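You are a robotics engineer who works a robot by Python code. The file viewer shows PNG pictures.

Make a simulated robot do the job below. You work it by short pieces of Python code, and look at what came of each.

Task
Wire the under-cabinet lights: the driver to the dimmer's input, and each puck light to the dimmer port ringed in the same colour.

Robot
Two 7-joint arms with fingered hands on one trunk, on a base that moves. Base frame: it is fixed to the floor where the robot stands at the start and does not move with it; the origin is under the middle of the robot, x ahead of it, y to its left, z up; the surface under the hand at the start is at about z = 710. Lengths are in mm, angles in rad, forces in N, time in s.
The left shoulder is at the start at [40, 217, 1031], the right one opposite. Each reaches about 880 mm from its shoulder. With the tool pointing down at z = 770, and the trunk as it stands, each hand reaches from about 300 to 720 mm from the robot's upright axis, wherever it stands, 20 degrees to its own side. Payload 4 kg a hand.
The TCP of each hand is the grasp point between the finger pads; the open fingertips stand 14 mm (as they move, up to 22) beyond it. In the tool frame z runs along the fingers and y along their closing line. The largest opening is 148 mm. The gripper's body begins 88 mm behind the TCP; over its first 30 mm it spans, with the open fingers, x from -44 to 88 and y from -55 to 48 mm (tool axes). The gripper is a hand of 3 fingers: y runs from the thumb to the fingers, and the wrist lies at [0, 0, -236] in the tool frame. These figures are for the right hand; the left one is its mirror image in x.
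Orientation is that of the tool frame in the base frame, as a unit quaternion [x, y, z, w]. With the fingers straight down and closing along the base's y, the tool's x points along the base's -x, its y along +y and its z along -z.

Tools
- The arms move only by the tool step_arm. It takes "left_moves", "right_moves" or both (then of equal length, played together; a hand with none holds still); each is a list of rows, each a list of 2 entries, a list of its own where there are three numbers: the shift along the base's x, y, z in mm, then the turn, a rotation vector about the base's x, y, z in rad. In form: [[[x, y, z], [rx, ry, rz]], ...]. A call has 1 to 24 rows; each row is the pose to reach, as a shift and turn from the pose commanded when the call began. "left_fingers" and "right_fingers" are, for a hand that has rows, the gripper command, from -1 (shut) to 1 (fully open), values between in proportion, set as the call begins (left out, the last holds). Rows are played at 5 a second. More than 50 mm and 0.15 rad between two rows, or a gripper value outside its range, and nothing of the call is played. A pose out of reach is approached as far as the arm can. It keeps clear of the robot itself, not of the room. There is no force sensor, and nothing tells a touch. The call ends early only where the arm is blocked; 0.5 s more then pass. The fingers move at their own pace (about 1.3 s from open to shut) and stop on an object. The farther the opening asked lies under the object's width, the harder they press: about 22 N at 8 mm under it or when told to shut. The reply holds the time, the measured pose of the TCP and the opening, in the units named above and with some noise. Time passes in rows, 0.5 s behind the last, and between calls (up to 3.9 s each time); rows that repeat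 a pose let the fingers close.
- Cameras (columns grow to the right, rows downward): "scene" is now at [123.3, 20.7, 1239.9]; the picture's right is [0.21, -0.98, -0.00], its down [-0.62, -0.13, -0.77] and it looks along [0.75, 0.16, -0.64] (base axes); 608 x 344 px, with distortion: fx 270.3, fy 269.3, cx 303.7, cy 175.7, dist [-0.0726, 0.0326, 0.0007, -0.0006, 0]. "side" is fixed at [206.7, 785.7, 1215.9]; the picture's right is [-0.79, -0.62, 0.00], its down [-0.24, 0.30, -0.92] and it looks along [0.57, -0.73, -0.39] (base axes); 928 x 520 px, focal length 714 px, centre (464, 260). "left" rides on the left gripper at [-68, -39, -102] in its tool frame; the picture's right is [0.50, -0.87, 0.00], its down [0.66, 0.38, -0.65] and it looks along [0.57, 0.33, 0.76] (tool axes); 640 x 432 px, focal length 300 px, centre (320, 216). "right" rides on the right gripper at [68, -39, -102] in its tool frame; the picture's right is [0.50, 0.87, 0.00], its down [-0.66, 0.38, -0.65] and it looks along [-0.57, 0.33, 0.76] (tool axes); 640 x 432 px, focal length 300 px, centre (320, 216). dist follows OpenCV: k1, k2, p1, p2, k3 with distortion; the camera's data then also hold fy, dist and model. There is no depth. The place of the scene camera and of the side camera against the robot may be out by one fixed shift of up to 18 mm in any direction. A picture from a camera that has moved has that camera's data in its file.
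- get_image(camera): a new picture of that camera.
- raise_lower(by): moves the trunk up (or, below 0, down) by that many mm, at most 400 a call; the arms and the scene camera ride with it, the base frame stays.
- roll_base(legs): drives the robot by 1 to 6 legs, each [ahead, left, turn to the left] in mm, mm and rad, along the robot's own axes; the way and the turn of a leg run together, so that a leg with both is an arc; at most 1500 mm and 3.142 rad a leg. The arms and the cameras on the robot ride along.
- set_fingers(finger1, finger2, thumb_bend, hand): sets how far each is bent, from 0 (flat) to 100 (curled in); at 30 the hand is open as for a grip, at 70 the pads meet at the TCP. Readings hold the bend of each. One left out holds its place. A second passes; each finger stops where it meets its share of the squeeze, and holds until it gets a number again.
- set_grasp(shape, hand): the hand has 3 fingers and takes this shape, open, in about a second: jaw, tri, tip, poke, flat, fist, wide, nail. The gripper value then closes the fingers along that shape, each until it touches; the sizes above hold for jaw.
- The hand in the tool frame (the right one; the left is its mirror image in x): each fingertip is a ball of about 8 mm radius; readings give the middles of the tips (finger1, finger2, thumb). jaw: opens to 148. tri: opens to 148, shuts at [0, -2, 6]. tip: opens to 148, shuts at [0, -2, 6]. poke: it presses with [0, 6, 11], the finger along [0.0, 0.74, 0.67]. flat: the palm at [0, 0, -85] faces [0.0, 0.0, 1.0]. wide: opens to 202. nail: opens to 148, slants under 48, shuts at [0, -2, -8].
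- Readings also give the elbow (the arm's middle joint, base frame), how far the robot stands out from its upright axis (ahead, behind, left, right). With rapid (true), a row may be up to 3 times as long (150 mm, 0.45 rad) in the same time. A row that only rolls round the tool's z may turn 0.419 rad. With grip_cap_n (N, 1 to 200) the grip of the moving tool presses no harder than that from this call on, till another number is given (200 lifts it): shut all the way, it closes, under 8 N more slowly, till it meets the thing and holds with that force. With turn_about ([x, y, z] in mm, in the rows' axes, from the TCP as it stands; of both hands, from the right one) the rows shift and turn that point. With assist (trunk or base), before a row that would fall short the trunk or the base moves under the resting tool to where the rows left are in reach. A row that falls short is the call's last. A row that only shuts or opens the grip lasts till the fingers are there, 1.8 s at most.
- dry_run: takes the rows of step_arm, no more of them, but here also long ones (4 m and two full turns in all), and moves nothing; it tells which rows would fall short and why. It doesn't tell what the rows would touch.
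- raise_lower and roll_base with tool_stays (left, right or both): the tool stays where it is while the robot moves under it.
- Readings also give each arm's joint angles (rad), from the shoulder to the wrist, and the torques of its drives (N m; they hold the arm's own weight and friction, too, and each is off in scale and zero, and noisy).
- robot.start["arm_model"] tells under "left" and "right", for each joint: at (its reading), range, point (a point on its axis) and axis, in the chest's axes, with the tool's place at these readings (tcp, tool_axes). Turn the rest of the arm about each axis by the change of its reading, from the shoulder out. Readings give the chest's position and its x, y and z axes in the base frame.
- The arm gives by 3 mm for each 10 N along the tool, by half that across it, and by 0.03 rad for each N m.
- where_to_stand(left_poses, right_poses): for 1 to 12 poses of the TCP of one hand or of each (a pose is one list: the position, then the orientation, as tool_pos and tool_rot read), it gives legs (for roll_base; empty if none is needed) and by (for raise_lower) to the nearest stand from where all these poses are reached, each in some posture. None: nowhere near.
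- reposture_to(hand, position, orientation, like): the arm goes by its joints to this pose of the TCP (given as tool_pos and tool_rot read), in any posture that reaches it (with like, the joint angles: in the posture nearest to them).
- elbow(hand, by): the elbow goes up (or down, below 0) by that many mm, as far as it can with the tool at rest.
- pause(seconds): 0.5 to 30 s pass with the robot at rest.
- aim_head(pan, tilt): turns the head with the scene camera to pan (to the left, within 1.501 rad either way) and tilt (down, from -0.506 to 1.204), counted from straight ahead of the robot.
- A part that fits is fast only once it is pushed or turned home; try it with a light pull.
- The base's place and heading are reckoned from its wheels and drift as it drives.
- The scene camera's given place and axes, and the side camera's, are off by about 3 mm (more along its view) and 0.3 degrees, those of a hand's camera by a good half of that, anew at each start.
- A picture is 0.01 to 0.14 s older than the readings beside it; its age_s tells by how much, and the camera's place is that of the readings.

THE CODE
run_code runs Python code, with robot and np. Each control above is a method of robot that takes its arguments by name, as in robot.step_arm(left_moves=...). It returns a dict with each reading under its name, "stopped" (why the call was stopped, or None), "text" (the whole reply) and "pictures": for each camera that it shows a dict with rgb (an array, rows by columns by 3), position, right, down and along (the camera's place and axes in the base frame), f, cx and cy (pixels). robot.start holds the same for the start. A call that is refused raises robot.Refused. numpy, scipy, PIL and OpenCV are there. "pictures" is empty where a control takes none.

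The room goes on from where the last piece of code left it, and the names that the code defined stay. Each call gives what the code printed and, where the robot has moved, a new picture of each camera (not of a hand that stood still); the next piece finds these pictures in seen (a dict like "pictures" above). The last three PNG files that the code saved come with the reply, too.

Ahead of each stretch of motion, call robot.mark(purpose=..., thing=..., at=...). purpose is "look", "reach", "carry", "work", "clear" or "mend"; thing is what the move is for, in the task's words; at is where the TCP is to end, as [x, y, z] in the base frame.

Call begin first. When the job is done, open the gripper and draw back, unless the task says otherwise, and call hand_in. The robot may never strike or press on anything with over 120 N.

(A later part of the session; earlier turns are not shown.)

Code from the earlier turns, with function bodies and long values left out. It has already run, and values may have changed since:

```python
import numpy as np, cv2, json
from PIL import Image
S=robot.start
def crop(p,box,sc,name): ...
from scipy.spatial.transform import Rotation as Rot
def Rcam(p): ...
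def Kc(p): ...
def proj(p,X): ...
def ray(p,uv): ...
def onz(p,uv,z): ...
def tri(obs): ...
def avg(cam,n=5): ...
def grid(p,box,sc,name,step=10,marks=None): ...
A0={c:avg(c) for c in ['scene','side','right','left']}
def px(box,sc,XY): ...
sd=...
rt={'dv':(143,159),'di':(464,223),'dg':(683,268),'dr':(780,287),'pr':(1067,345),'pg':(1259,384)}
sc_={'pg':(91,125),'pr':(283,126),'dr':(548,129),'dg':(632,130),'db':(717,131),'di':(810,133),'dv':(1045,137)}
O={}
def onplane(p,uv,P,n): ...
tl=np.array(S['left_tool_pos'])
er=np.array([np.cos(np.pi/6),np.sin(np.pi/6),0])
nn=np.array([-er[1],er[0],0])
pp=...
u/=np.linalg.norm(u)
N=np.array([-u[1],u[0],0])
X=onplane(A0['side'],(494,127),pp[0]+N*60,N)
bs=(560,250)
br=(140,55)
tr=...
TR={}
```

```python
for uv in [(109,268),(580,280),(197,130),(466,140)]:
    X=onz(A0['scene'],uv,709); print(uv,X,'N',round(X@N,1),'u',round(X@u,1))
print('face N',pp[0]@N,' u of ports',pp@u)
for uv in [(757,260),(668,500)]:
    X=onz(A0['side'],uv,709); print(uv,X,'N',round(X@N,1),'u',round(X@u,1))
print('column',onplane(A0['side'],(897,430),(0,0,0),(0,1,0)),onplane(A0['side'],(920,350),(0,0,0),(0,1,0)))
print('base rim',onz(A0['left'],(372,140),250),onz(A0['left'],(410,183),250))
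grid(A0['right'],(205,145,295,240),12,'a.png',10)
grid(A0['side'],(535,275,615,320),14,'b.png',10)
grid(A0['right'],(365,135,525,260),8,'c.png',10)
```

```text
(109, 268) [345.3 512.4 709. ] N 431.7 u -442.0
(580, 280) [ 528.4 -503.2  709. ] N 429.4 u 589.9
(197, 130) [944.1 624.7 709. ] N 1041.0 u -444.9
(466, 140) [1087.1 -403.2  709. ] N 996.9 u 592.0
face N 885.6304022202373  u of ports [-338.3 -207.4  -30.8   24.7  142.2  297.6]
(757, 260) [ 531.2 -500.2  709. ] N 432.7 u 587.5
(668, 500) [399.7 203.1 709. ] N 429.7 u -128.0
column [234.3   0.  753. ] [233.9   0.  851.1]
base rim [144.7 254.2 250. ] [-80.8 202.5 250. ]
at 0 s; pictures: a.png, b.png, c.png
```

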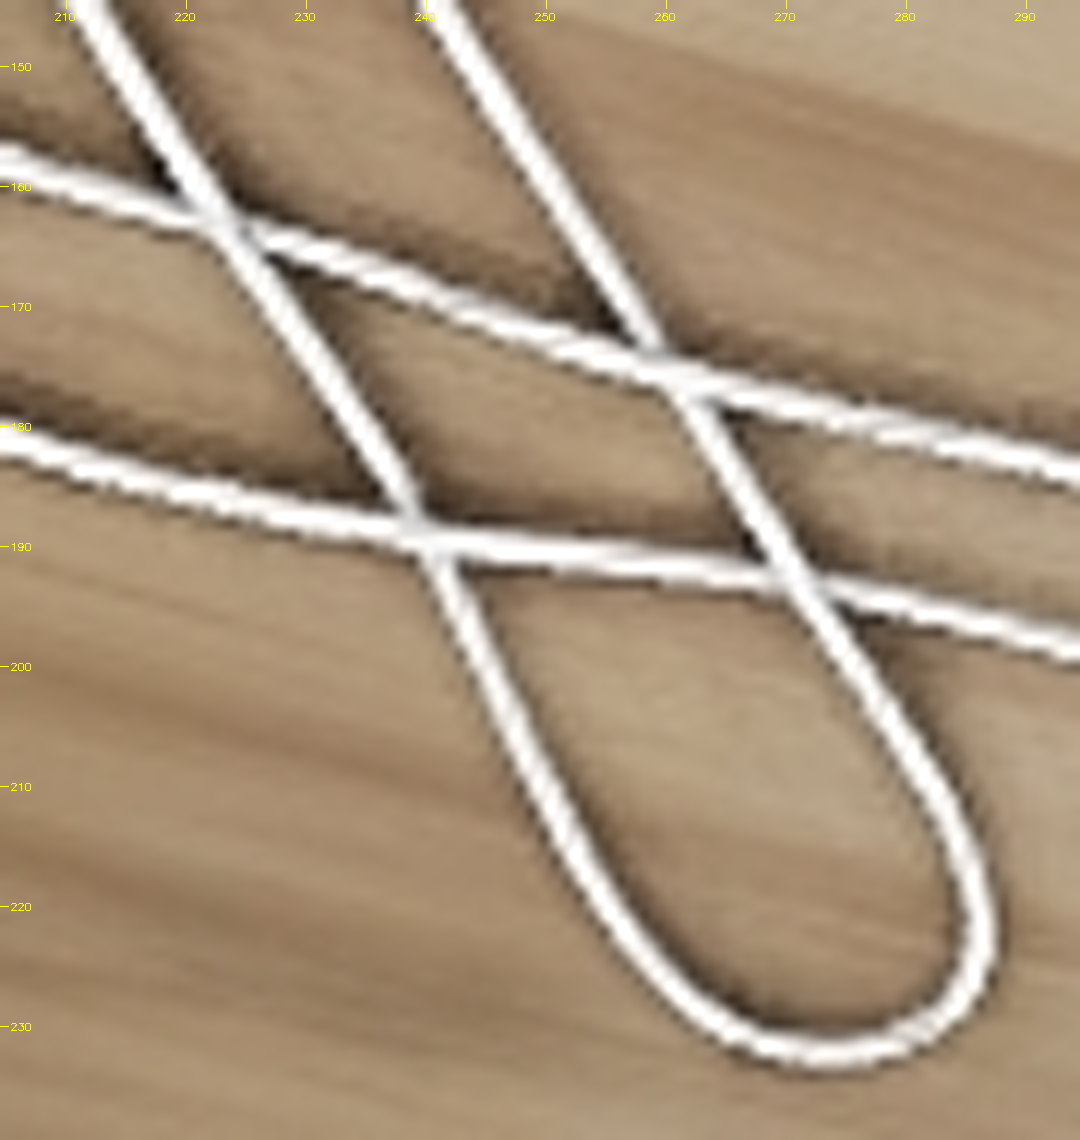

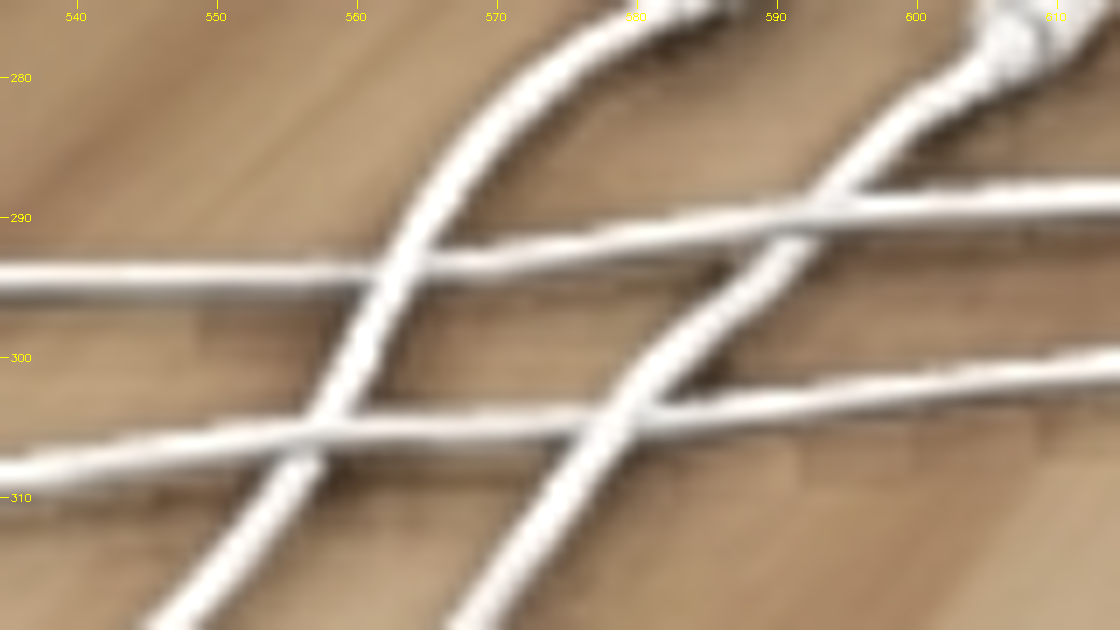

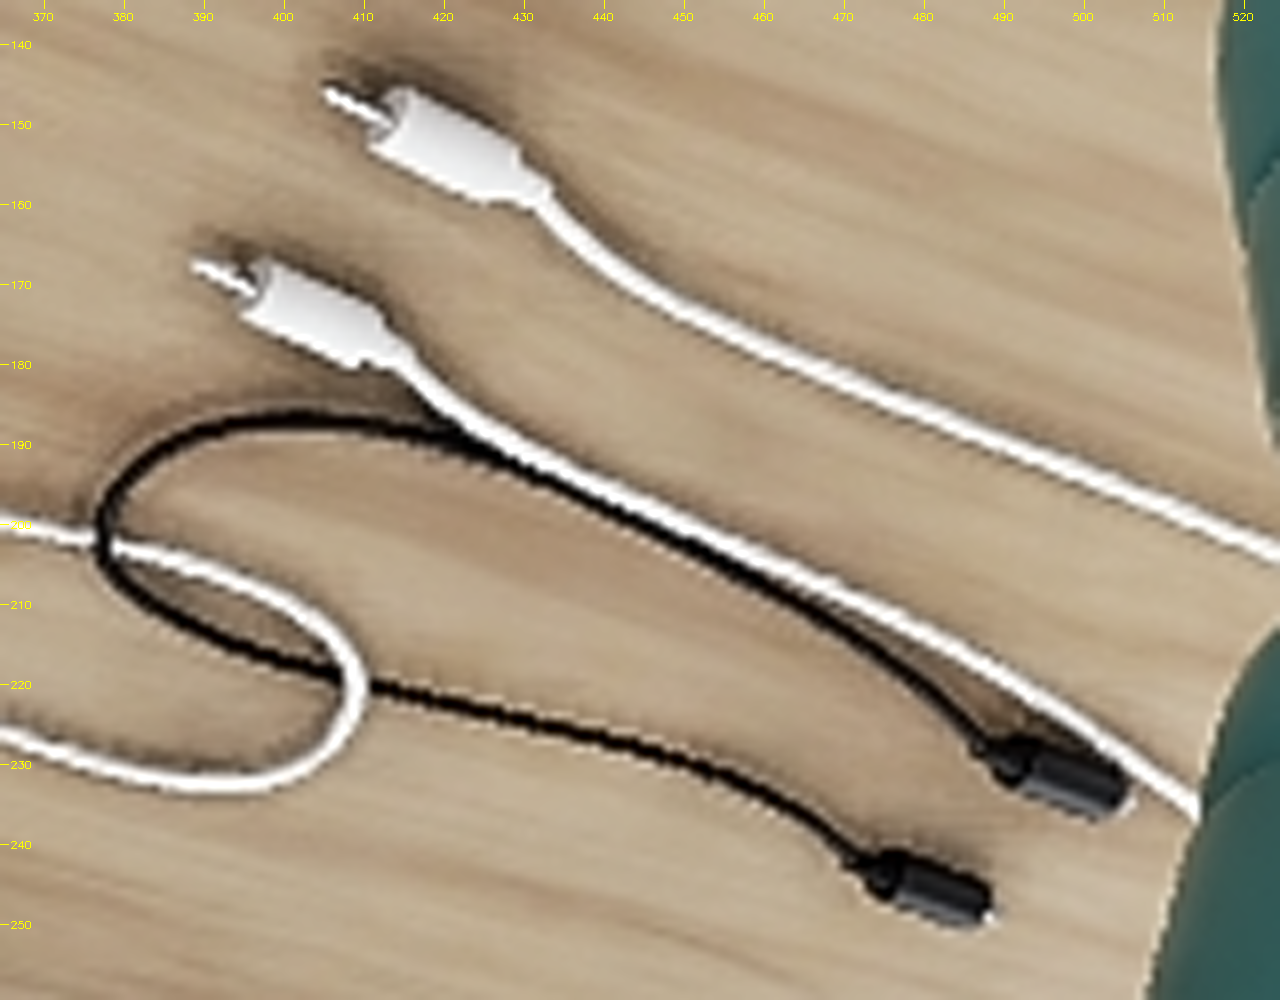

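```python
AM=S['arm_model']
def fk(h,q,full=False):
    m=AM[h]; R=np.eye(3); t=np.zeros(3); pts=[];axs=[]
    for i in range(7):
        a=np.array(m['axis'][i]);a=a/np.linalg.norm(a); p=np.array(m['point'][i])
        pts.append(R@p+t);axs.append(R@a)
        Ri=Rot.from_rotvec(a*(q[i]-m['at'][i])).as_matrix()
        t=t+R@(p-Ri@p); R=R@Ri
    P=R@np.array(m['tcp'])+t; Rt=R@np.array(m['tool_axes']).T
    return (P,Rt,np.array(pts),np.array(axs)) if full else (P,Rt)
Z=np.array([0,0,1.])
def Rg(psi,th):
    psi=np.radians(psi);th=np.radians(th)
    d=np.array([np.cos(psi),np.sin(psi),0]); z=d*np.sin(th)-Z*np.cos(th); y=-(d*np.cos(th)+Z*np.sin(th))
    return np.array([np.cross(y,z),y,z]).T
def ik(h,P,R,q0,it=80):
    lim=np.array(AM[h]['range']); q=np.array(q0,float); mid=lim.mean(1); hw=(lim[:,1]-lim[:,0])/2
    for i in range(it):
        p,r,pts,ax=fk(h,q,True)
        e=np.r_[(P-p)/300,Rot.from_matrix(R@r.T).as_rotvec()]
        J=np.vstack([np.cross(ax,p-pts).T/300,ax.T])
        Ji=J.T@np.linalg.inv(J@J.T+0.002*np.eye(6))
        g=-((q-mid)/hw)**7*0.1*(i<it-15)
        dq=Ji@e+(np.eye(7)-Ji@J)@g
        dq*=min(1,0.3/max(np.abs(dq).max(),1e-9)); q=np.clip(q+dq,lim[:,0]+0.03,lim[:,1]-0.03)
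    p,r=fk(h,q); return q,np.linalg.norm(P-p),np.linalg.norm(Rot.from_matrix(R@r.T).as_rotvec())
def NU(n,uu,z=0): return N*n+u*uu+Z*z
PSI=np.degrees(np.arctan2(N[1],N[0]))
def chain(h,stand,poses,q0=None,zc=1030,verbose=True):
    Rb=Rot.from_euler('z',stand[2],degrees=True).as_matrix(); c=NU(stand[0],stand[1],zc)+Rb@np.array([10,0,0])
    q=np.array(AM[h]['at'] if q0 is None else q0); p,r=fk(h,q); out=[]
    for nm,P,R in poses:
        Pc=Rb.T@(P-c); Rc=Rb.T@R; p,r=fk(h,q); rv=Rot.from_matrix(Rc@r.T).as_rotvec()
        for s in np.linspace(0,1,7)[1:]:
            q,e1,e2=ik(h,p+(Pc-p)*s,Rot.from_rotvec(rv*s).as_matrix()@r,q,25 if s<1 else 50)
        _,_,pts,_=fk(h,q,True)
        if verbose: print(h,nm,'err %.1f %.3f'%(e1,e2),'q',np.round(q,2).tolist(),'elbow',(Rb@pts[3]+c),'wrist',(Rb@pts[5]+c))
    return q
# plugs from the hand camera on the plane z=715.3
bc=(365,135)
PL={}
for nm,box,tip,rear in [('A1',br,(290,183),(437,425)),('A2',br,(523,97),(655,352)),('B1',br,(110,873),(335,935)),('B2',br,(105,683),(345,752)),
                        ('C1',bc,(193,264),(368,343)),('C2',bc,(325,92),(503,175)),('K1',bc,(992,917),(885,875)),('K2',bc,(1131,801),(1010,760))]:
    a=onz(A0['right'],px(box,8,tip),715.3);b=onz(A0['right'],px(box,8,rear),715.3); d=a-b
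    PL[nm]=(b,np.degrees(np.arctan2(d[1],d[0]))); print(nm,'rear',b,'N,u',round(b@N),round(b@u),'psi %.1f len %.1f'%(PL[nm][1],np.linalg.norm(d)))
PU={'pg':-338.3,'pr':-207.4,'dr':-30.8,'dg':24.7,'db':81,'di':142.2,'dv':297.6,'pb':480}
for k,a,b in [('puck',(234,300),None)]:
    pass
print('puck face', tri([(A0['side'],px((140,190),3,(234,303))),(A0['right'],px((130,40),3,(912,1040))),(A0['scene'],px((160,70),4,(346,135)))]))
X=tri([(A0['side'],px((140,190),3,(234,303))),(A0['right'],px((130,40),3,(912,1040))),(A0['scene'],px((160,70),4,(346,135)))])[0]
print(X@N-885.6, onplane(A0['side'],px((140,190),3,(225,388)),X,N))
def G(nm,th=40): return (nm,PL[nm][0]+Z*3,Rg(PL[nm][1],th))
def I(k,th=40): return (k,NU(865,PU[k],765),Rg(PSI,th))
st=(130,60,PSI)
for a,b in [('B1','pb'),('A1','dr'),('B2','db'),('K2','dv'),('K1','di'),('C2','dg')]: chain('right',st,[G(a),I(b)])
for a,b in [('C1','pg'),('C2','dg'),('K2','di'),('A1','dr'),('A2','pr')]: chain('left',st,[G(a),I(b)])
```

```text
A1 rear [ 635.9 -247.4  715.3] N,u 581 358 psi -131.8 len 39.7
A2 rear [ 606.4 -220.   715.3] N,u 557 325 psi -132.8 len 39.9
B1 rear [ 744.6 -238.4  715.3] N,u 690 368 psi -79.6 len 40.6
B2 rear [ 704.2 -246.1  715.3] N,u 648 369 psi -79.3 len 40.9
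C1 rear [576.9  73.3 715.3] N,u 581 32 psi -85.8 len 40.9
C2 rear [536.1  70.  715.3] N,u 540 27 psi -85.0 len 39.8
K1 rear [630.2 278.6 715.3] N,u 670 -161 psi 94.7 len 33.7
K2 rear [590.2 273.4 715.3] N,u 630 -163 psi 98.4 len 34.9
puck face (array([894.6, 373.7, 864.4]), [array([-1.1, -0.2]), array([ 1.1, -0.1]), array([0.8, 0.1])])
61.60078679777314 [893.  382.4 831.3]
right B1 err 0.0 0.000 q [1.66, 0.38, -2.21, 1.39, -2.37, 1.93, 1.99] elbow [ 585.  -287.7 1044.5] wrist [717.4 -89.3 898.8]
right pb err 0.0 0.000 q [1.54, 0.81, -1.85, 1.1, -1.93, 0.75, 0.25] elbow [ 532.9 -433.8 1015.8] wrist [ 788.1 -343.9  945.5]
right A1 err 0.0 0.000 q [1.58, 0.49, -2.07, 1.35, -2.13, 2.24, 2.49] elbow [ 577.6 -328.  1022.3] wrist [ 736.9 -134.4  898.8]
right dr err 0.0 0.000 q [1.54, -0.24, -1.96, 0.69, -2.26, 1.11, 0.9] elbow [ 543.5  -66.5 1009.5] wrist [696.3 158.6 945.5]
right B2 err 0.0 0.000 q [1.69, 0.44, -2.22, 1.6, -2.41, 1.96, 2.11] elbow [ 581.1 -309.7 1053.4] wrist [676.2 -97.1 898.8]
right db err 0.0 0.000 q [1.63, 0.08, -2.03, 1.12, -2.33, 1.05, 1.07] elbow [ 582.8 -178.  1039.9] wrist [716.4  48.6 945.5]
right K2 err 0.0 0.000 q [1.4, -0.01, -1.77, 1.31, -1.68, 0.77, -0.51] elbow [ 569.3 -144.7  965.1] wrist [612.2 123.4 898.8]
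right dv err 0.0 0.000 q [1.57, 0.58, -1.87, 1.33, -2.38, 0.97, 0.8] elbow [ 568.9 -358.  1022.4] wrist [ 755.3 -164.5  945.5]
right K1 err 0.0 0.000 q [1.38, -0.04, -1.72, 1.15, -1.65, 0.82, -0.61] elbow [ 564.8 -134.3  957.9] wrist [642.6 127.5 898.8]
right di err 0.0 0.000 q [1.62, 0.24, -1.98, 1.23, -2.39, 1.05, 1.04] elbow [ 588.2 -235.8 1037.6] wrist [727.4 -11.6 945.5]
right C2 err 0.0 0.000 q [1.57, -0.35, -2.07, 1.2, -2.18, 2.27, 2.35] elbow [ 522.8  -32.2 1017.2] wrist [523.1 221.  898.8]
right dg err 0.0 0.000 q [1.59, -0.07, -2.01, 0.95, -2.29, 1.09, 1.02] elbow [ 569.6 -125.3 1028.4] wrist [706.3 104.  945.5]
left C1 err 0.0 0.000 q [1.2, 0.67, -1.48, 1.84, -1.76, 1.08, -0.96] elbow [387.4 437.8 924.5] wrist [566.  224.4 898.9]
left pg err 0.0 0.000 q [1.39, 0.81, -1.53, 1.15, -2.2, 0.93, 0.23] elbow [364.5 474.2 983.4] wrist [641.1 461.1 945.6]
left C2 err 0.0 0.000 q [1.18, 0.74, -1.5, 2.01, -1.86, 1.03, -0.8] elbow [369.9 453.3 923.9] wrist [523.1 221.  898.9]
left dg err 0.0 0.000 q [1.58, 0.14, -1.93, 1.15, -2.42, 1.12, 1.01] elbow [ 499.7  273.6 1026.8] wrist [706.3 104.  945.6]
left K2 err 0.0 0.000 q [1.67, 0.26, -2.18, 1.62, -2.36, 2.04, 2.21] elbow [ 484.2  320.4 1050.2] wrist [612.3 123.5 898.9]
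left di err 0.0 0.000 q [1.55, -0.21, -1.97, 0.75, -2.26, 1.1, 0.93] elbow [ 508.2  147.7 1013.6] wrist [727.4 -11.6 945.6]
left A1 err 155.7 0.265 q [1.34, -0.37, -1.8, 0.12, -1.35, 1.79, -2.38] elbow [487.8  85.6 952.1] wrist [755.2  28.8 894.6]
left dr err 380.0 2.281 q [1.07, -0.08, -2.54, 0.06, -1.68, 2.83, -2.92] elbow [454.  194.  835.7] wrist [702.4 222.9 710.9]
left A2 err 85.2 0.131 q [1.31, -0.37, -1.6, 0.33, -1.59, 1.79, -2.3] elbow [486.5  84.7 948. ] wrist [735.2 -28.1 888.6]
left pr err 0.0 0.000 q [1.48, 0.65, -1.7, 1.32, -2.42, 1.02, 0.65] elbow [410.4 435.  999.7] wrist [664.6 332.3 945.6]
at 0 s; pictures: none, as the robot has not moved
```

```python
LAST={}
def keep(r):
    global LAST
    LAST=r; return r
def pose(r,h): return np.array(r[h+'_tool_pos'],float),Rot.from_quat(r[h+'_tool_rot']).as_matrix()
def show(r,hs=('left','right')):
    print('t',r['t'],'stopped',r['stopped'])
    for h in hs:
        print(h,r[h+'_tool_pos'],r[h+'_tool_rot'],'w',r[h+'_gripper_width'],'bend',r[h+'_bend'],'\n   tips',r[h+'_fingertips'],'\n   q',r[h+'_joint angles'],'elbow',r[h+'_elbow'])
tgt=NU(150,50); d=tgt[:2]-np.array([-4.1,0.9]); a=np.radians(PSI)+0.002
leg=Rot.from_euler('z',-a/2).as_matrix()[:2,:2]@d
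print(tgt,leg,a)
robot.mark(purpose='reach',thing='first white cable plug',at=[577,65,720])
r=keep(robot.roll_base(legs=[[float(leg[0]),float(leg[1]),float(a)]])); print(r['text'])
r=keep(robot.aim_head(pan=0.0,tilt=0.78)); print(r['text'])
```

```text
[156.5 -22.2   0. ] [157.9 -37.7] 0.1827114220033029
t: 2.1
left_tool_pos: [670.7, 287.6, 1050.2]
left_tool_rot: [-0.092, 0.996, 0.0, -0.002]
left_gripper_width: 147.9
left_shape: jaw
left_bend: [30.0, 30.0, 30.0]
left_fingertips: [[-71.4, 40.8, 6.2], [70.9, 41.1, 6.5], [-0.1, -82.4, 5.9]]
left_joint angles: [2.19, 0.475, -1.885, 1.175, -1.848, 2.211, -1.689]
left_joint torques: [18.25, -2.56, 5.02, -3.3, -0.19, -0.02, 0.06]
left_elbow: [415.2, 386.7, 1219.7]
right_tool_pos: [672.8, -69.6, 1002.8]
right_tool_rot: [-0.09, 0.996, 0.0, -0.003]
right_gripper_width: 148.0
right_shape: jaw
right_bend: [30.0, 30.0, 30.0]
right_fingertips: [[71.0, 41.1, 6.7], [-70.9, 40.9, 6.8], [0.1, -82.1, 5.9]]
right_joint angles: [1.988, 0.51, -1.525, 1.574, -2.025, 2.278, 1.866]
right_joint torques: [16.49, -1.2, 8.51, -0.86, 0.21, 0.24, -0.02]
right_elbow: [567.4, -323.0, 1167.2]
trunk travel left (down, up): [-200.0, 306.0]
robot x, y, heading: [161.3, -22.5, 0.183]
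stands out: [650.0, 276.0, 436.0, 435.0]
chest position: [169.1, -21.4, 1030.1]
chest axes: [[0.9833, 0.1816, -0.0059], [-0.1816, 0.9834, -0.0001], [0.0058, 0.0012, 1.0]]
head pan, tilt: [0.208, 0.686]
t: 3.2
left_tool_pos: [669.7, 288.4, 1049.4]
left_tool_rot: [-0.092, 0.996, 0.0, -0.001]
left_gripper_width: 147.9
left_shape: jaw
left_bend: [30.0, 30.0, 30.0]
left_fingertips: [[-71.4, 40.8, 6.2], [70.9, 41.1, 6.5], [-0.1, -82.4, 5.9]]
left_joint angles: [2.19, 0.475, -1.885, 1.175, -1.848, 2.21, -1.689]
left_joint torques: [17.44, -2.99, 4.85, -3.73, -0.21, -0.08, 0.01]
left_elbow: [412.2, 388.6, 1219.1]
right_tool_pos: [672.0, -71.2, 1004.5]
right_tool_rot: [-0.091, 0.996, 0.0, -0.002]
right_gripper_width: 148.0
right_shape: jaw
right_bend: [30.0, 30.0, 30.0]
right_fingertips: [[71.0, 41.1, 6.7], [-70.9, 40.9, 6.8], [0.1, -82.1, 5.9]]
right_joint angles: [1.988, 0.51, -1.525, 1.576, -2.026, 2.276, 1.866]
right_joint torques: [16.2, -1.53, 8.26, -1.22, 0.2, 0.12, -0.08]
right_elbow: [567.4, -323.0, 1167.2]
trunk travel left (down, up): [-200.0, 306.0]
robot x, y, heading: [161.2, -22.6, 0.183]
stands out: [649.0, 276.0, 436.0, 435.0]
chest position: [168.4, -20.1, 1030.1]
chest axes: [[0.9834, 0.1816, -0.0049], [-0.1816, 0.9834, -0.0001], [0.0048, 0.001, 1.0]]
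head pan, tilt: [0.0, 0.782]
at 3 s; pictures: scene, right, left, side
```

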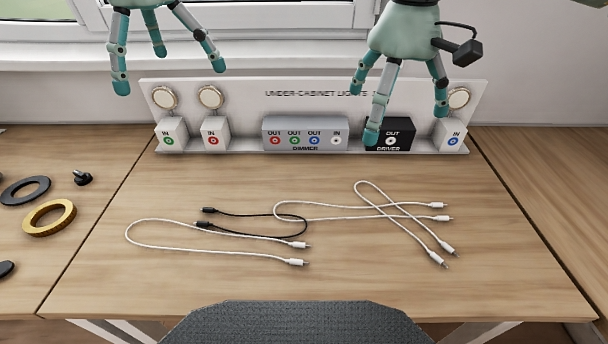

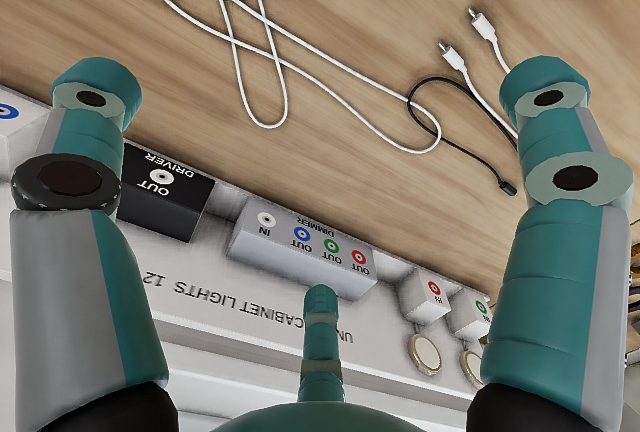

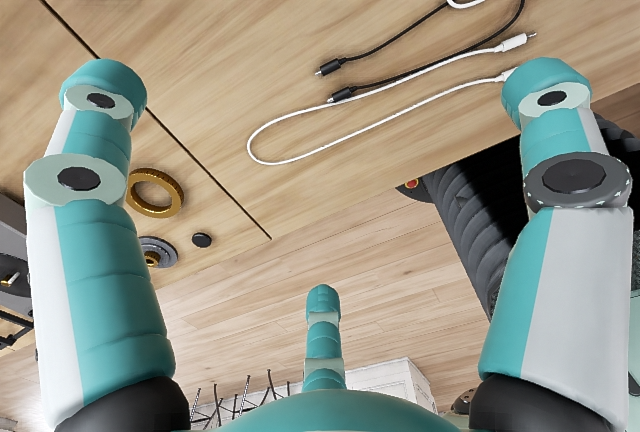

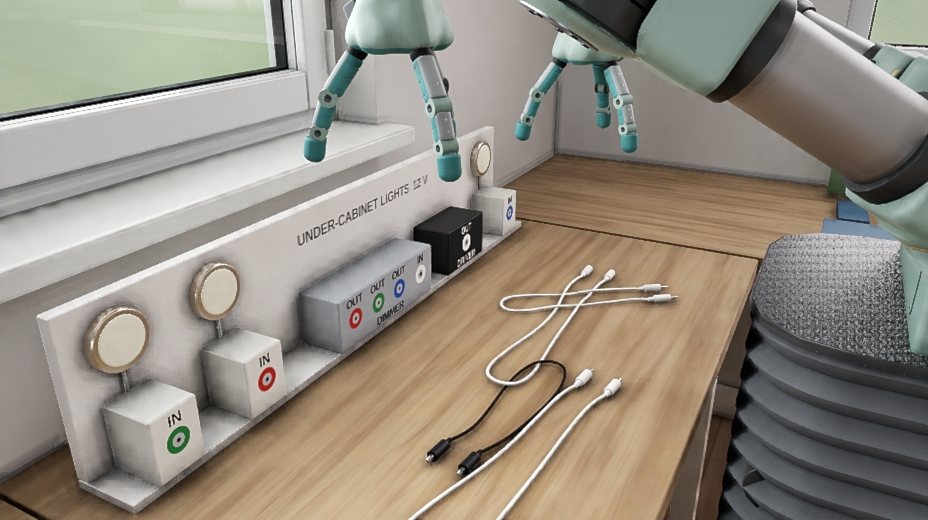

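```python
A1={c:avg(c,6) for c in ['scene','side','right','left']}
for c in A1: print(c,A1[c]['position'],A0[c]['position'])
rr=robot.get_image(camera='left'); print(rr.keys())
def rect(p,P,e1,e2,hw,hh,res):
    xs=np.arange(-hw,hw+1e-6,res);ys=np.arange(-hh,hh+1e-6,res)
    X=np.array(P)[None,None]+xs[None,:,None]*np.array(e1)+ys[:,None,None]*np.array(e2)
    uv=proj(p,X.reshape(-1,3)).reshape(len(ys),len(xs),2).astype(np.float32)
    return cv2.remap(p['rgb'],uv[...,0],uv[...,1],cv2.INTER_CUBIC)
def port0(k): return NU(885.6,PU[k],762)
def ringfit(p,P,uu=None,rad=17,res=0.25):
    # centre of point symmetry in the rectified face
    uu=u if uu is None else uu
    P=np.array(P,float)
    for it,srch in enumerate([9,2]):
        im=rect(p,P,uu,-Z,rad+srch,rad+srch,res).astype(np.float32)
        n=im.shape[0]//2; m=int(rad/res); yy,xx=np.mgrid[-m:m+1,-m:m+1]; rr=np.hypot(xx,yy); mask=rr<=m; ri=rr[mask].round().astype(int); cnt=np.bincount(ri)
        def cost(c):
            w=cv2.getRectSubPix(im,(2*m+1,2*m+1),(float(n+c[0]),float(n+c[1])))[mask]
            e=0
            for ch in range(3):
                mu=np.bincount(ri,w[:,ch])/cnt; e+=((w[:,ch]-mu[ri])**2).mean()
            return e/w.var(0).sum()
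        st=4 if it==0 else 1; k=int(srch/res)
        best=min(((cost((a,b)),a,b) for a in range(-k,k+1,st) for b in range(-k,k+1,st)))
        from scipy.optimize import minimize
        o=minimize(cost,best[1:],method='Nelder-Mead',options=dict(xatol=.05,fatol=1e-5,initial_simplex=np.array(best[1:])+np.array([[0,0],[1,0],[0,1.]])))
        P=P+uu*o.x[0]*res-Z*o.x[1]*res
    return P,proj(p,P),o.fun
OB=[]
rows=[]
for nm,A,c,ks in [('0',A0,'side',list(PU)),('0',A0,'scene',['pg','pr','dr','dg','db','di','dv']),('0',A0,'right',['pr','dr','di','dv']),('1',A1,'scene',list(PU)),('1',A1,'right',['pr','dr','dg','db','di','dv'])]:
    row=[]
    for k in PU:
        if k in ks:
            P,uv,f=ringfit(A[c],port0(k)); OB.append((nm,c,k,uv)); print(nm,c,k,uv,'du,dz',np.array([(P-port0(k))@u,P[2]-762]),round(f,2))
            row.append(rect(A[c],P,u,-Z,20,20,0.25))
        else: row.append(np.zeros((161,161,3),np.uint8))
    rows.append(np.hstack(row))
Image.fromarray(np.vstack(rows)).save('a.png')
```

```text
scene [ 281.4    0.  1230.6] [ 123.3   20.7 1239.9]
side [ 206.7  785.7 1215.9] [ 206.7  785.7 1215.9]
right [ 612.9 -120.8 1106.3] [ 422.1 -179.1 1108.1]
left [ 742.3  262.8 1151.4] [ 622.1  175.2 1153.6]
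dict_keys(['stopped', 'text', 'taken', 'pictures'])
0 side pg [178.2 439.3] du,dz [0.6 1.7] 0.02
0 side pr [266.7 378.7] du,dz [0.7 1.4] 0.02
0 side dr [355.4 317.8] du,dz [0.7 0.9] 0.03
0 side dg [378.2 302.2] du,dz [0.7 0.7] 0.03
0 side db [399.  287.9] du,dz [-0.1  0.6] 0.04
0 side di [420.2 273.4] du,dz [0.5 0.4] 0.03
0 side dv [466.  241.9] du,dz [0.8 0. ] 0.06
0 side pb [509.1 212.4] du,dz [ 0.5 -0.5] 0.11
0 scene pg [207.9 139.6] du,dz [-2.5  0.4] 0.03
0 scene pr [246.3 139.8] du,dz [-2.7  0.8] 0.04
0 scene dr [299.3 140.3] du,dz [-3.1  1.1] 0.05
0 scene dg [316.1 140.6] du,dz [-3.2  1.1] 0.05
0 scene db [333.  140.8] du,dz [-4.   1.3] 0.05
0 scene di [351.6 141.1] du,dz [-3.6  1.3] 0.04
0 scene dv [398.5 141.9] du,dz [-3.7  1.5] 0.03
0 right pr [436.2 326. ] du,dz [ 2.9 -1.5] 0.03
0 right dr [364.5 311.5] du,dz [ 3.2 -1.3] 0.04
0 right di [285.6 295.6] du,dz [ 2.7 -1. ] 0.03
0 right dv [205.2 279.3] du,dz [ 2.8 -0.8] 0.04
1 scene pg [168.1 140.4] du,dz [-0.4  1.9] 0.03
1 scene pr [212.9 140.1] du,dz [-1.   1.9] 0.04
1 scene dr [274.6 139.9] du,dz [-1.9  1.9] 0.04
1 scene dg [294.2 139.9] du,dz [-2.1  1.9] 0.05
1 scene db [313.8 140. ] du,dz [-3.1  1.9] 0.05
1 scene di [335.6 140.1] du,dz [-2.8  1.5] 0.03
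1 scene dv [390.2 140.4] du,dz [-2.6  1.5] 0.02
1 scene pb [452.4 141. ] du,dz [-2.9  1.6] 0.03
1 right pr [433.8 287.5] du,dz [ 7.9 -2. ] 0.07
1 right dr [358.4 256.7] du,dz [ 6.5 -2.5] 0.05
1 right dg [331.1 245.5] du,dz [ 6.2 -2.7] 0.04
1 right db [301.7 233.5] du,dz [ 5.2 -2.8] 0.04
1 right di [266.4 219. ] du,dz [ 5.4 -3. ] 0.03
1 right dv [161.6 176.2] du,dz [ 5.4 -3.4] 0.03
at 3 s; pictures: a.png
```

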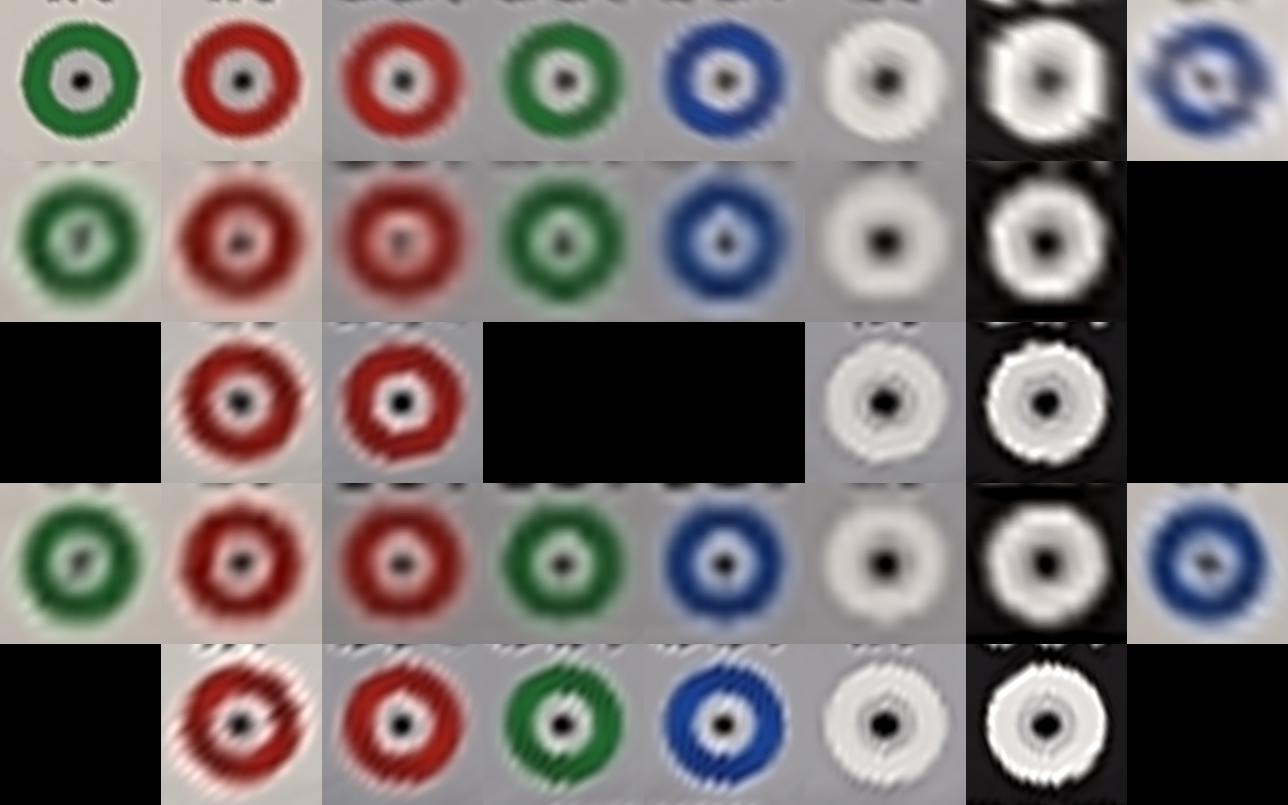

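```python
def topview(p,c,hw,hh,res,z=715.3,name=None,step=10,marks=None):
    # rectified top view; right=+u, up=+N ; c=(N,u)
    im=rect(p,NU(c[0],c[1],z),u,-N,hw,hh,res).copy()
    for uu in np.arange(np.ceil((c[1]-hw)/step)*step,c[1]+hw,step):
        X=int(round((uu-c[1]+hw)/res)); cv2.line(im,(X,0),(X,6),(255,255,0),1); cv2.putText(im,'%d'%uu,(X-10,17),0,0.35,(0,0,255),1)
    for nn in np.arange(np.ceil((c[0]-hh)/step)*step,c[0]+hh,step):
        Y=int(round((c[0]+hh-nn)/res)); cv2.line(im,(0,Y),(6,Y),(255,255,0),1); cv2.putText(im,'%d'%nn,(8,Y+4),0,0.35,(0,0,255),1)
    if marks is not None:
        for m in marks: cv2.drawMarker(im,(int(round((m@u-c[1]+hw)/res)),int(round((c[0]+hh-m@N)/res))),(255,0,255),cv2.MARKER_CROSS,9,1)
    if name: Image.fromarray(im).save(name)
    return im
Image.fromarray(np.vstack([np.hstack([topview(A1[c],(565,35),60,45,0.2) for c in cs]) for cs in [('left','right'),('side','scene')]])).save('a.png')
topview(A1['scene'],(690,70),520,260,0.8,name='b.png',step=50,z=712);
```

```text
at 3 s; pictures: a.png, b.png
```

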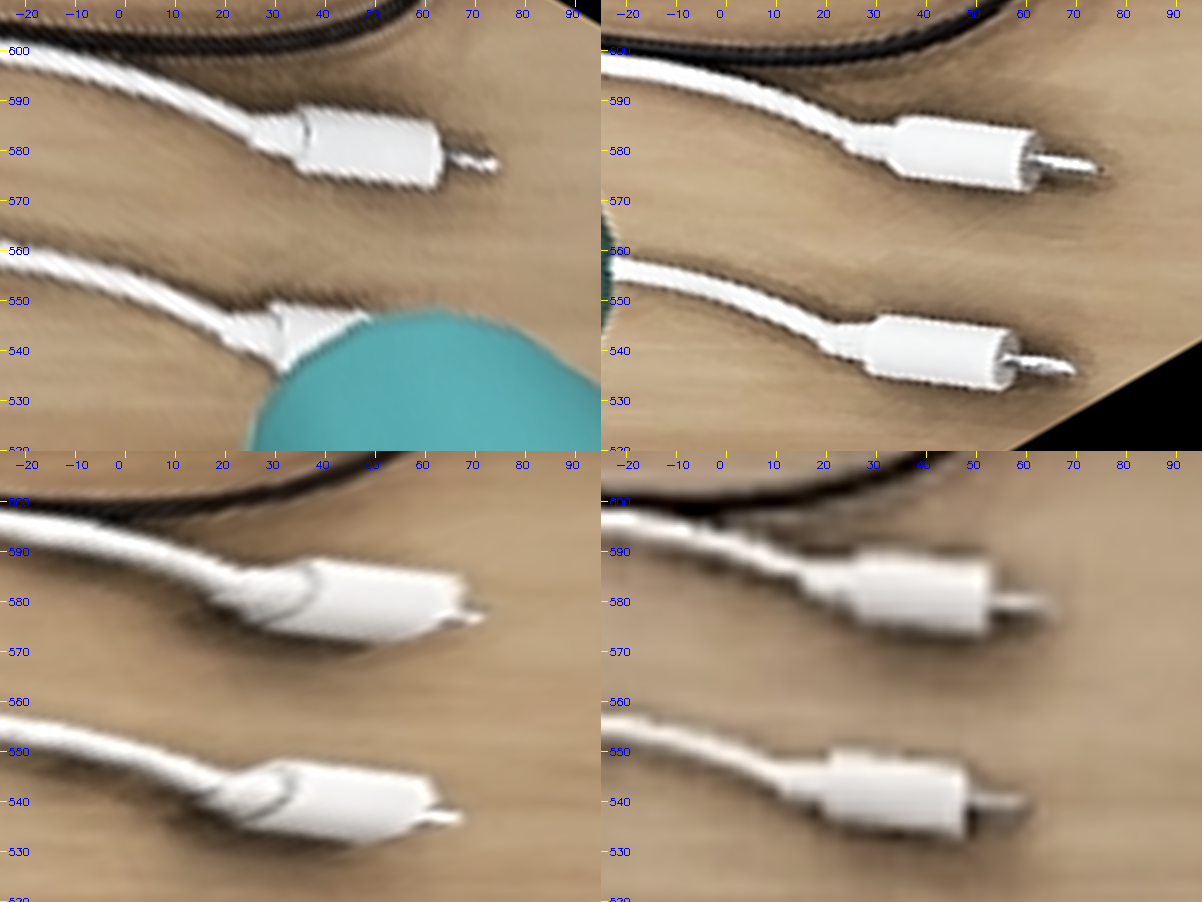

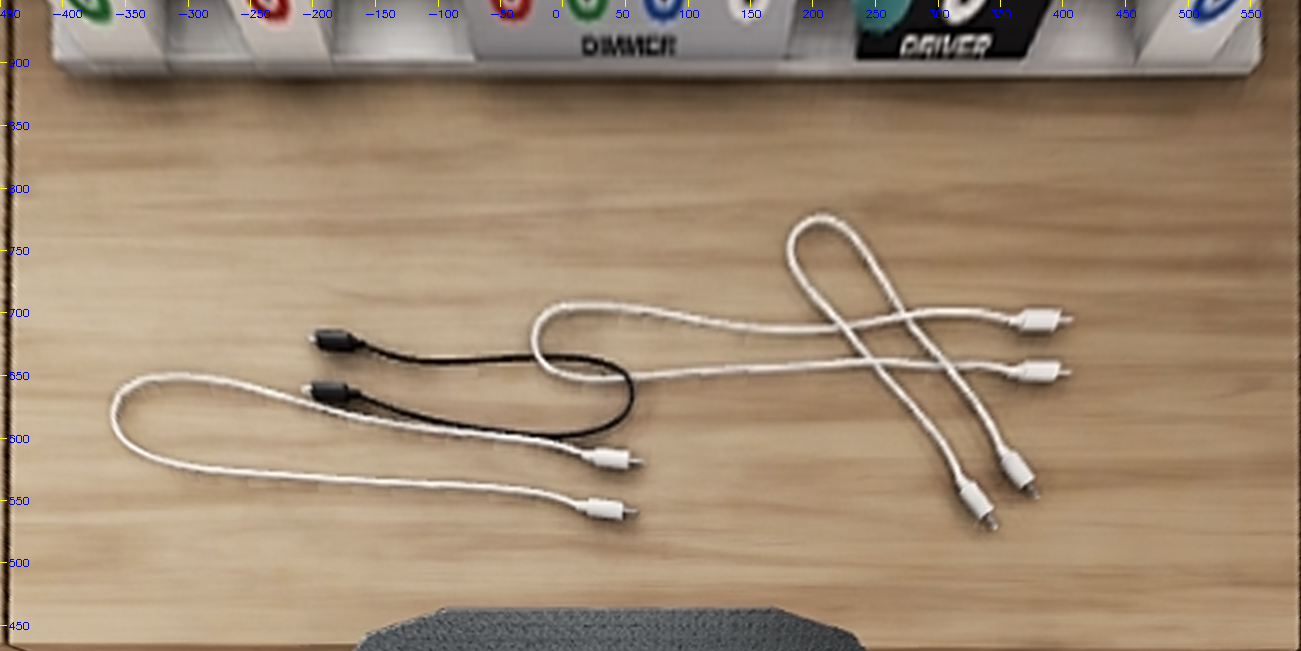

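```python
def smooth_path(way,nmax=24,vmax=38,wmax=0.115,nmin=2,blend=0.45):
    # way: list of (P,R); rounded polyline with eased timing -> list of (P,R)
    Ps=np.array([w[0] for w in way]); Rs=[Rot.from_matrix(w[1]) for w in way]
    dP=[];dQ=[]
    qs=np.array([r.as_quat() for r in Rs])
    for i in range(1,len(qs)):
        if qs[i]@qs[i-1]<0: qs[i]*=-1
    V=np.hstack([Ps,qs]); pts=[V[0]]
    for i in range(1,len(V)-1):
        l0=np.linalg.norm(Ps[i]-Ps[i-1]);l1=np.linalg.norm(Ps[i+1]-Ps[i])
        a=V[i]+(V[i-1]-V[i])*blend; b=V[i]+(V[i+1]-V[i])*blend
        for s in np.linspace(0,1,15): pts.append((1-s)**2*a+2*s*(1-s)*V[i]+s*s*b)
    pts.append(V[-1]); pts=np.array(pts)
    fine=[pts[0]]
    for a,b in zip(pts[:-1],pts[1:]):
        for s in np.linspace(0,1,21)[1:]: fine.append(a+(b-a)*s)
    F=np.array(fine); F[:,3:]/=np.linalg.norm(F[:,3:],axis=1)[:,None]
    RF=Rot.from_quat(F[:,3:])
    ds=np.maximum(np.linalg.norm(np.diff(F[:,:3],axis=0),axis=1)/vmax,(RF[1:]*RF[:-1].inv()).magnitude()/wmax)+1e-9
    s=np.r_[0,np.cumsum(ds)]; L=s[-1]
    for n in range(nmin,200):
        k=np.arange(n); w=np.minimum(1,np.minimum((k+1)/2.5,(n-k)/3.0))
        if w.sum()>=L: break
    t=np.cumsum(w)/w.sum()*L
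    out=[]
    for ti in t:
        v=np.array([np.interp(ti,s,F[:,j]) for j in range(7)]); out.append((v[:3],Rot.from_quat(v[3:]).as_matrix()))
    return out
CMD={}
def sync(h,r=None): CMD[h]=pose(LAST if r is None else r,h)
def rows_of(h,path):
    P0,R0=CMD[h]; return [[(p-P0).tolist(),Rot.from_matrix(R@R0.T).as_rotvec().tolist()] for p,R in path]
def play(paths,**kw):
    n=max(len(p) for p in paths.values())
    paths={h:p+[p[-1]]*(n-len(p)) for h,p in paths.items()}
    for i in range(0,n,24):
        a={h+'_moves':rows_of(h,p[i:i+24]) for h,p in paths.items()}
        r=keep(robot.step_arm(**a,**(kw if i==0 else {})))
        for h,p in paths.items(): CMD[h]=p[i:i+24][-1]
        if r['stopped']: print('STOPPED',r['stopped']); print(r['text']); break
    for h in paths:
        P,R=pose(r,h); print(h,'at',P,'NUz',np.array([P@N,P@u,P[2]]),'err NUz',np.array([(P-CMD[h][0])@N,(P-CMD[h][0])@u,(P-CMD[h][0])[2]]),'rot mrad',Rot.from_matrix(R@CMD[h][1].T).as_rotvec()*1000,'t',r['t'])
    return r
def go(h,way,kw={},**k): return play({h:smooth_path([CMD[h]]+way,**k)},**kw)
def dry(h,way):
    r=robot.dry_run(**{h+'_moves':rows_of(h,way)}); print(r['text'])
sync('left');sync('right')
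def dirv(psi): return np.array([np.cos(np.radians(psi)),np.sin(np.radians(psi)),0])
PIN=np.array([0,8.4,6.])
def tcp_for(pinch,psi,th=40):
    R=Rg(psi,th); return (np.array(pinch)-R@PIN,R)
psi=-85.3; pinch=NU(579.8,46,717.5)
robot.mark(purpose='reach',thing='first plug of the green light cable',at=tcp_for(pinch,psi)[0].tolist())
r=keep(robot.set_fingers(finger1=62,finger2=62,thumb_bend=35,hand='left')); show(r,['left'])
dry('left',[tcp_for(pinch+Z*45,psi),tcp_for(pinch,psi),tcp_for(NU(620,-100,850),-50),tcp_for(NU(820,-338,764),PSI),tcp_for(NU(870,-338,764),PSI)])
```

```text
t 5.3 stopped None
left [668.4, 286.9, 1050.8] [-0.092, 0.996, 0.0, -0.001] w 75.3 bend [62.0, 62.0, 36.0] 
   tips [[-19.9, 12.5, 5.7], [20.5, 11.6, 6.2], [0.4, -76.0, 5.2]] 
   q [2.192, 0.478, -1.883, 1.182, -1.848, 2.211, -1.686] elbow [412.8, 387.9, 1218.5]
every row is in reach
left fingertips at the last pose, as now bent (base frame): [[787.0, 507.0, 763.0], [795.0, 468.0, 763.0], [857.0, 500.0, 820.0]]
at 5 s; pictures: scene, left, side
```

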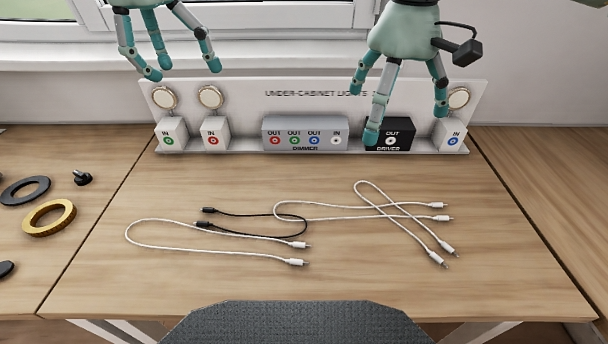

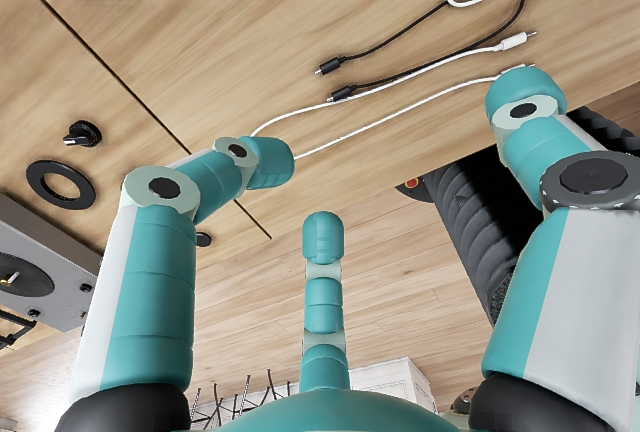

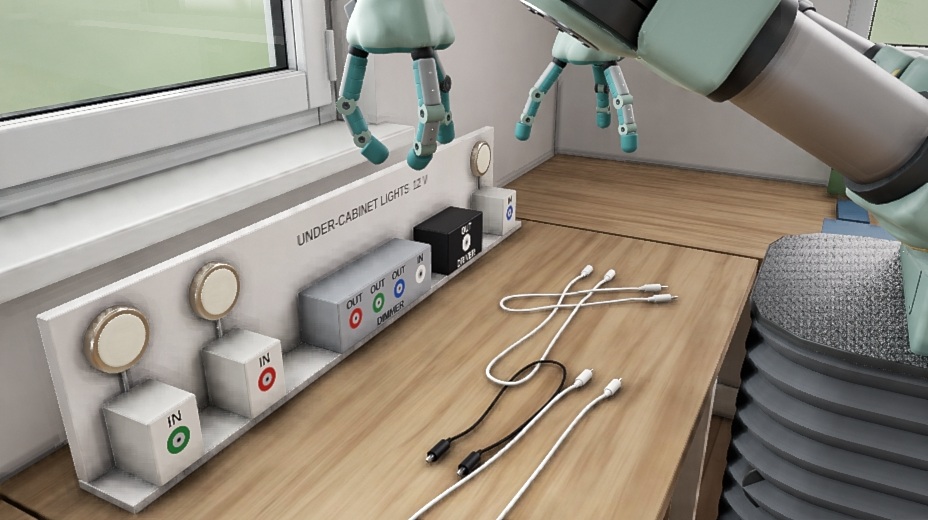

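```python
sync('left')
r=go('left',[tcp_for(pinch+Z*40,psi)]); show(r,['left'])
L1=avg('left',4); SD=avg('side',2)
Image.fromarray(np.hstack([topview(L1,(570,40),55,50,0.15),topview(SD,(570,40),55,50,0.15)])).save('a.png')
grid(SD,(430,180,730,430),4,'b.png',20);
```

```text
left at [578.8  54.6 767.4] NUz [579.2  50.3 767.4] err NUz [-0.4  1.8 -0.1] rot mrad [-4.8 -2.4 -0.3] t 8.9
t 8.9 stopped None
left [578.8, 54.6, 767.4] [-0.038, 0.938, -0.344, 0.015] w 75.3 bend [62.0, 62.0, 36.0] 
   tips [[-19.9, 12.5, 5.7], [20.5, 11.6, 6.2], [0.4, -76.0, 5.2]] 
   q [1.258, 0.649, -1.419, 1.991, -1.859, 1.148, -0.745] elbow [418.5, 444.7, 938.7]
at 9 s; pictures: scene, left, side, a.png, b.png
```

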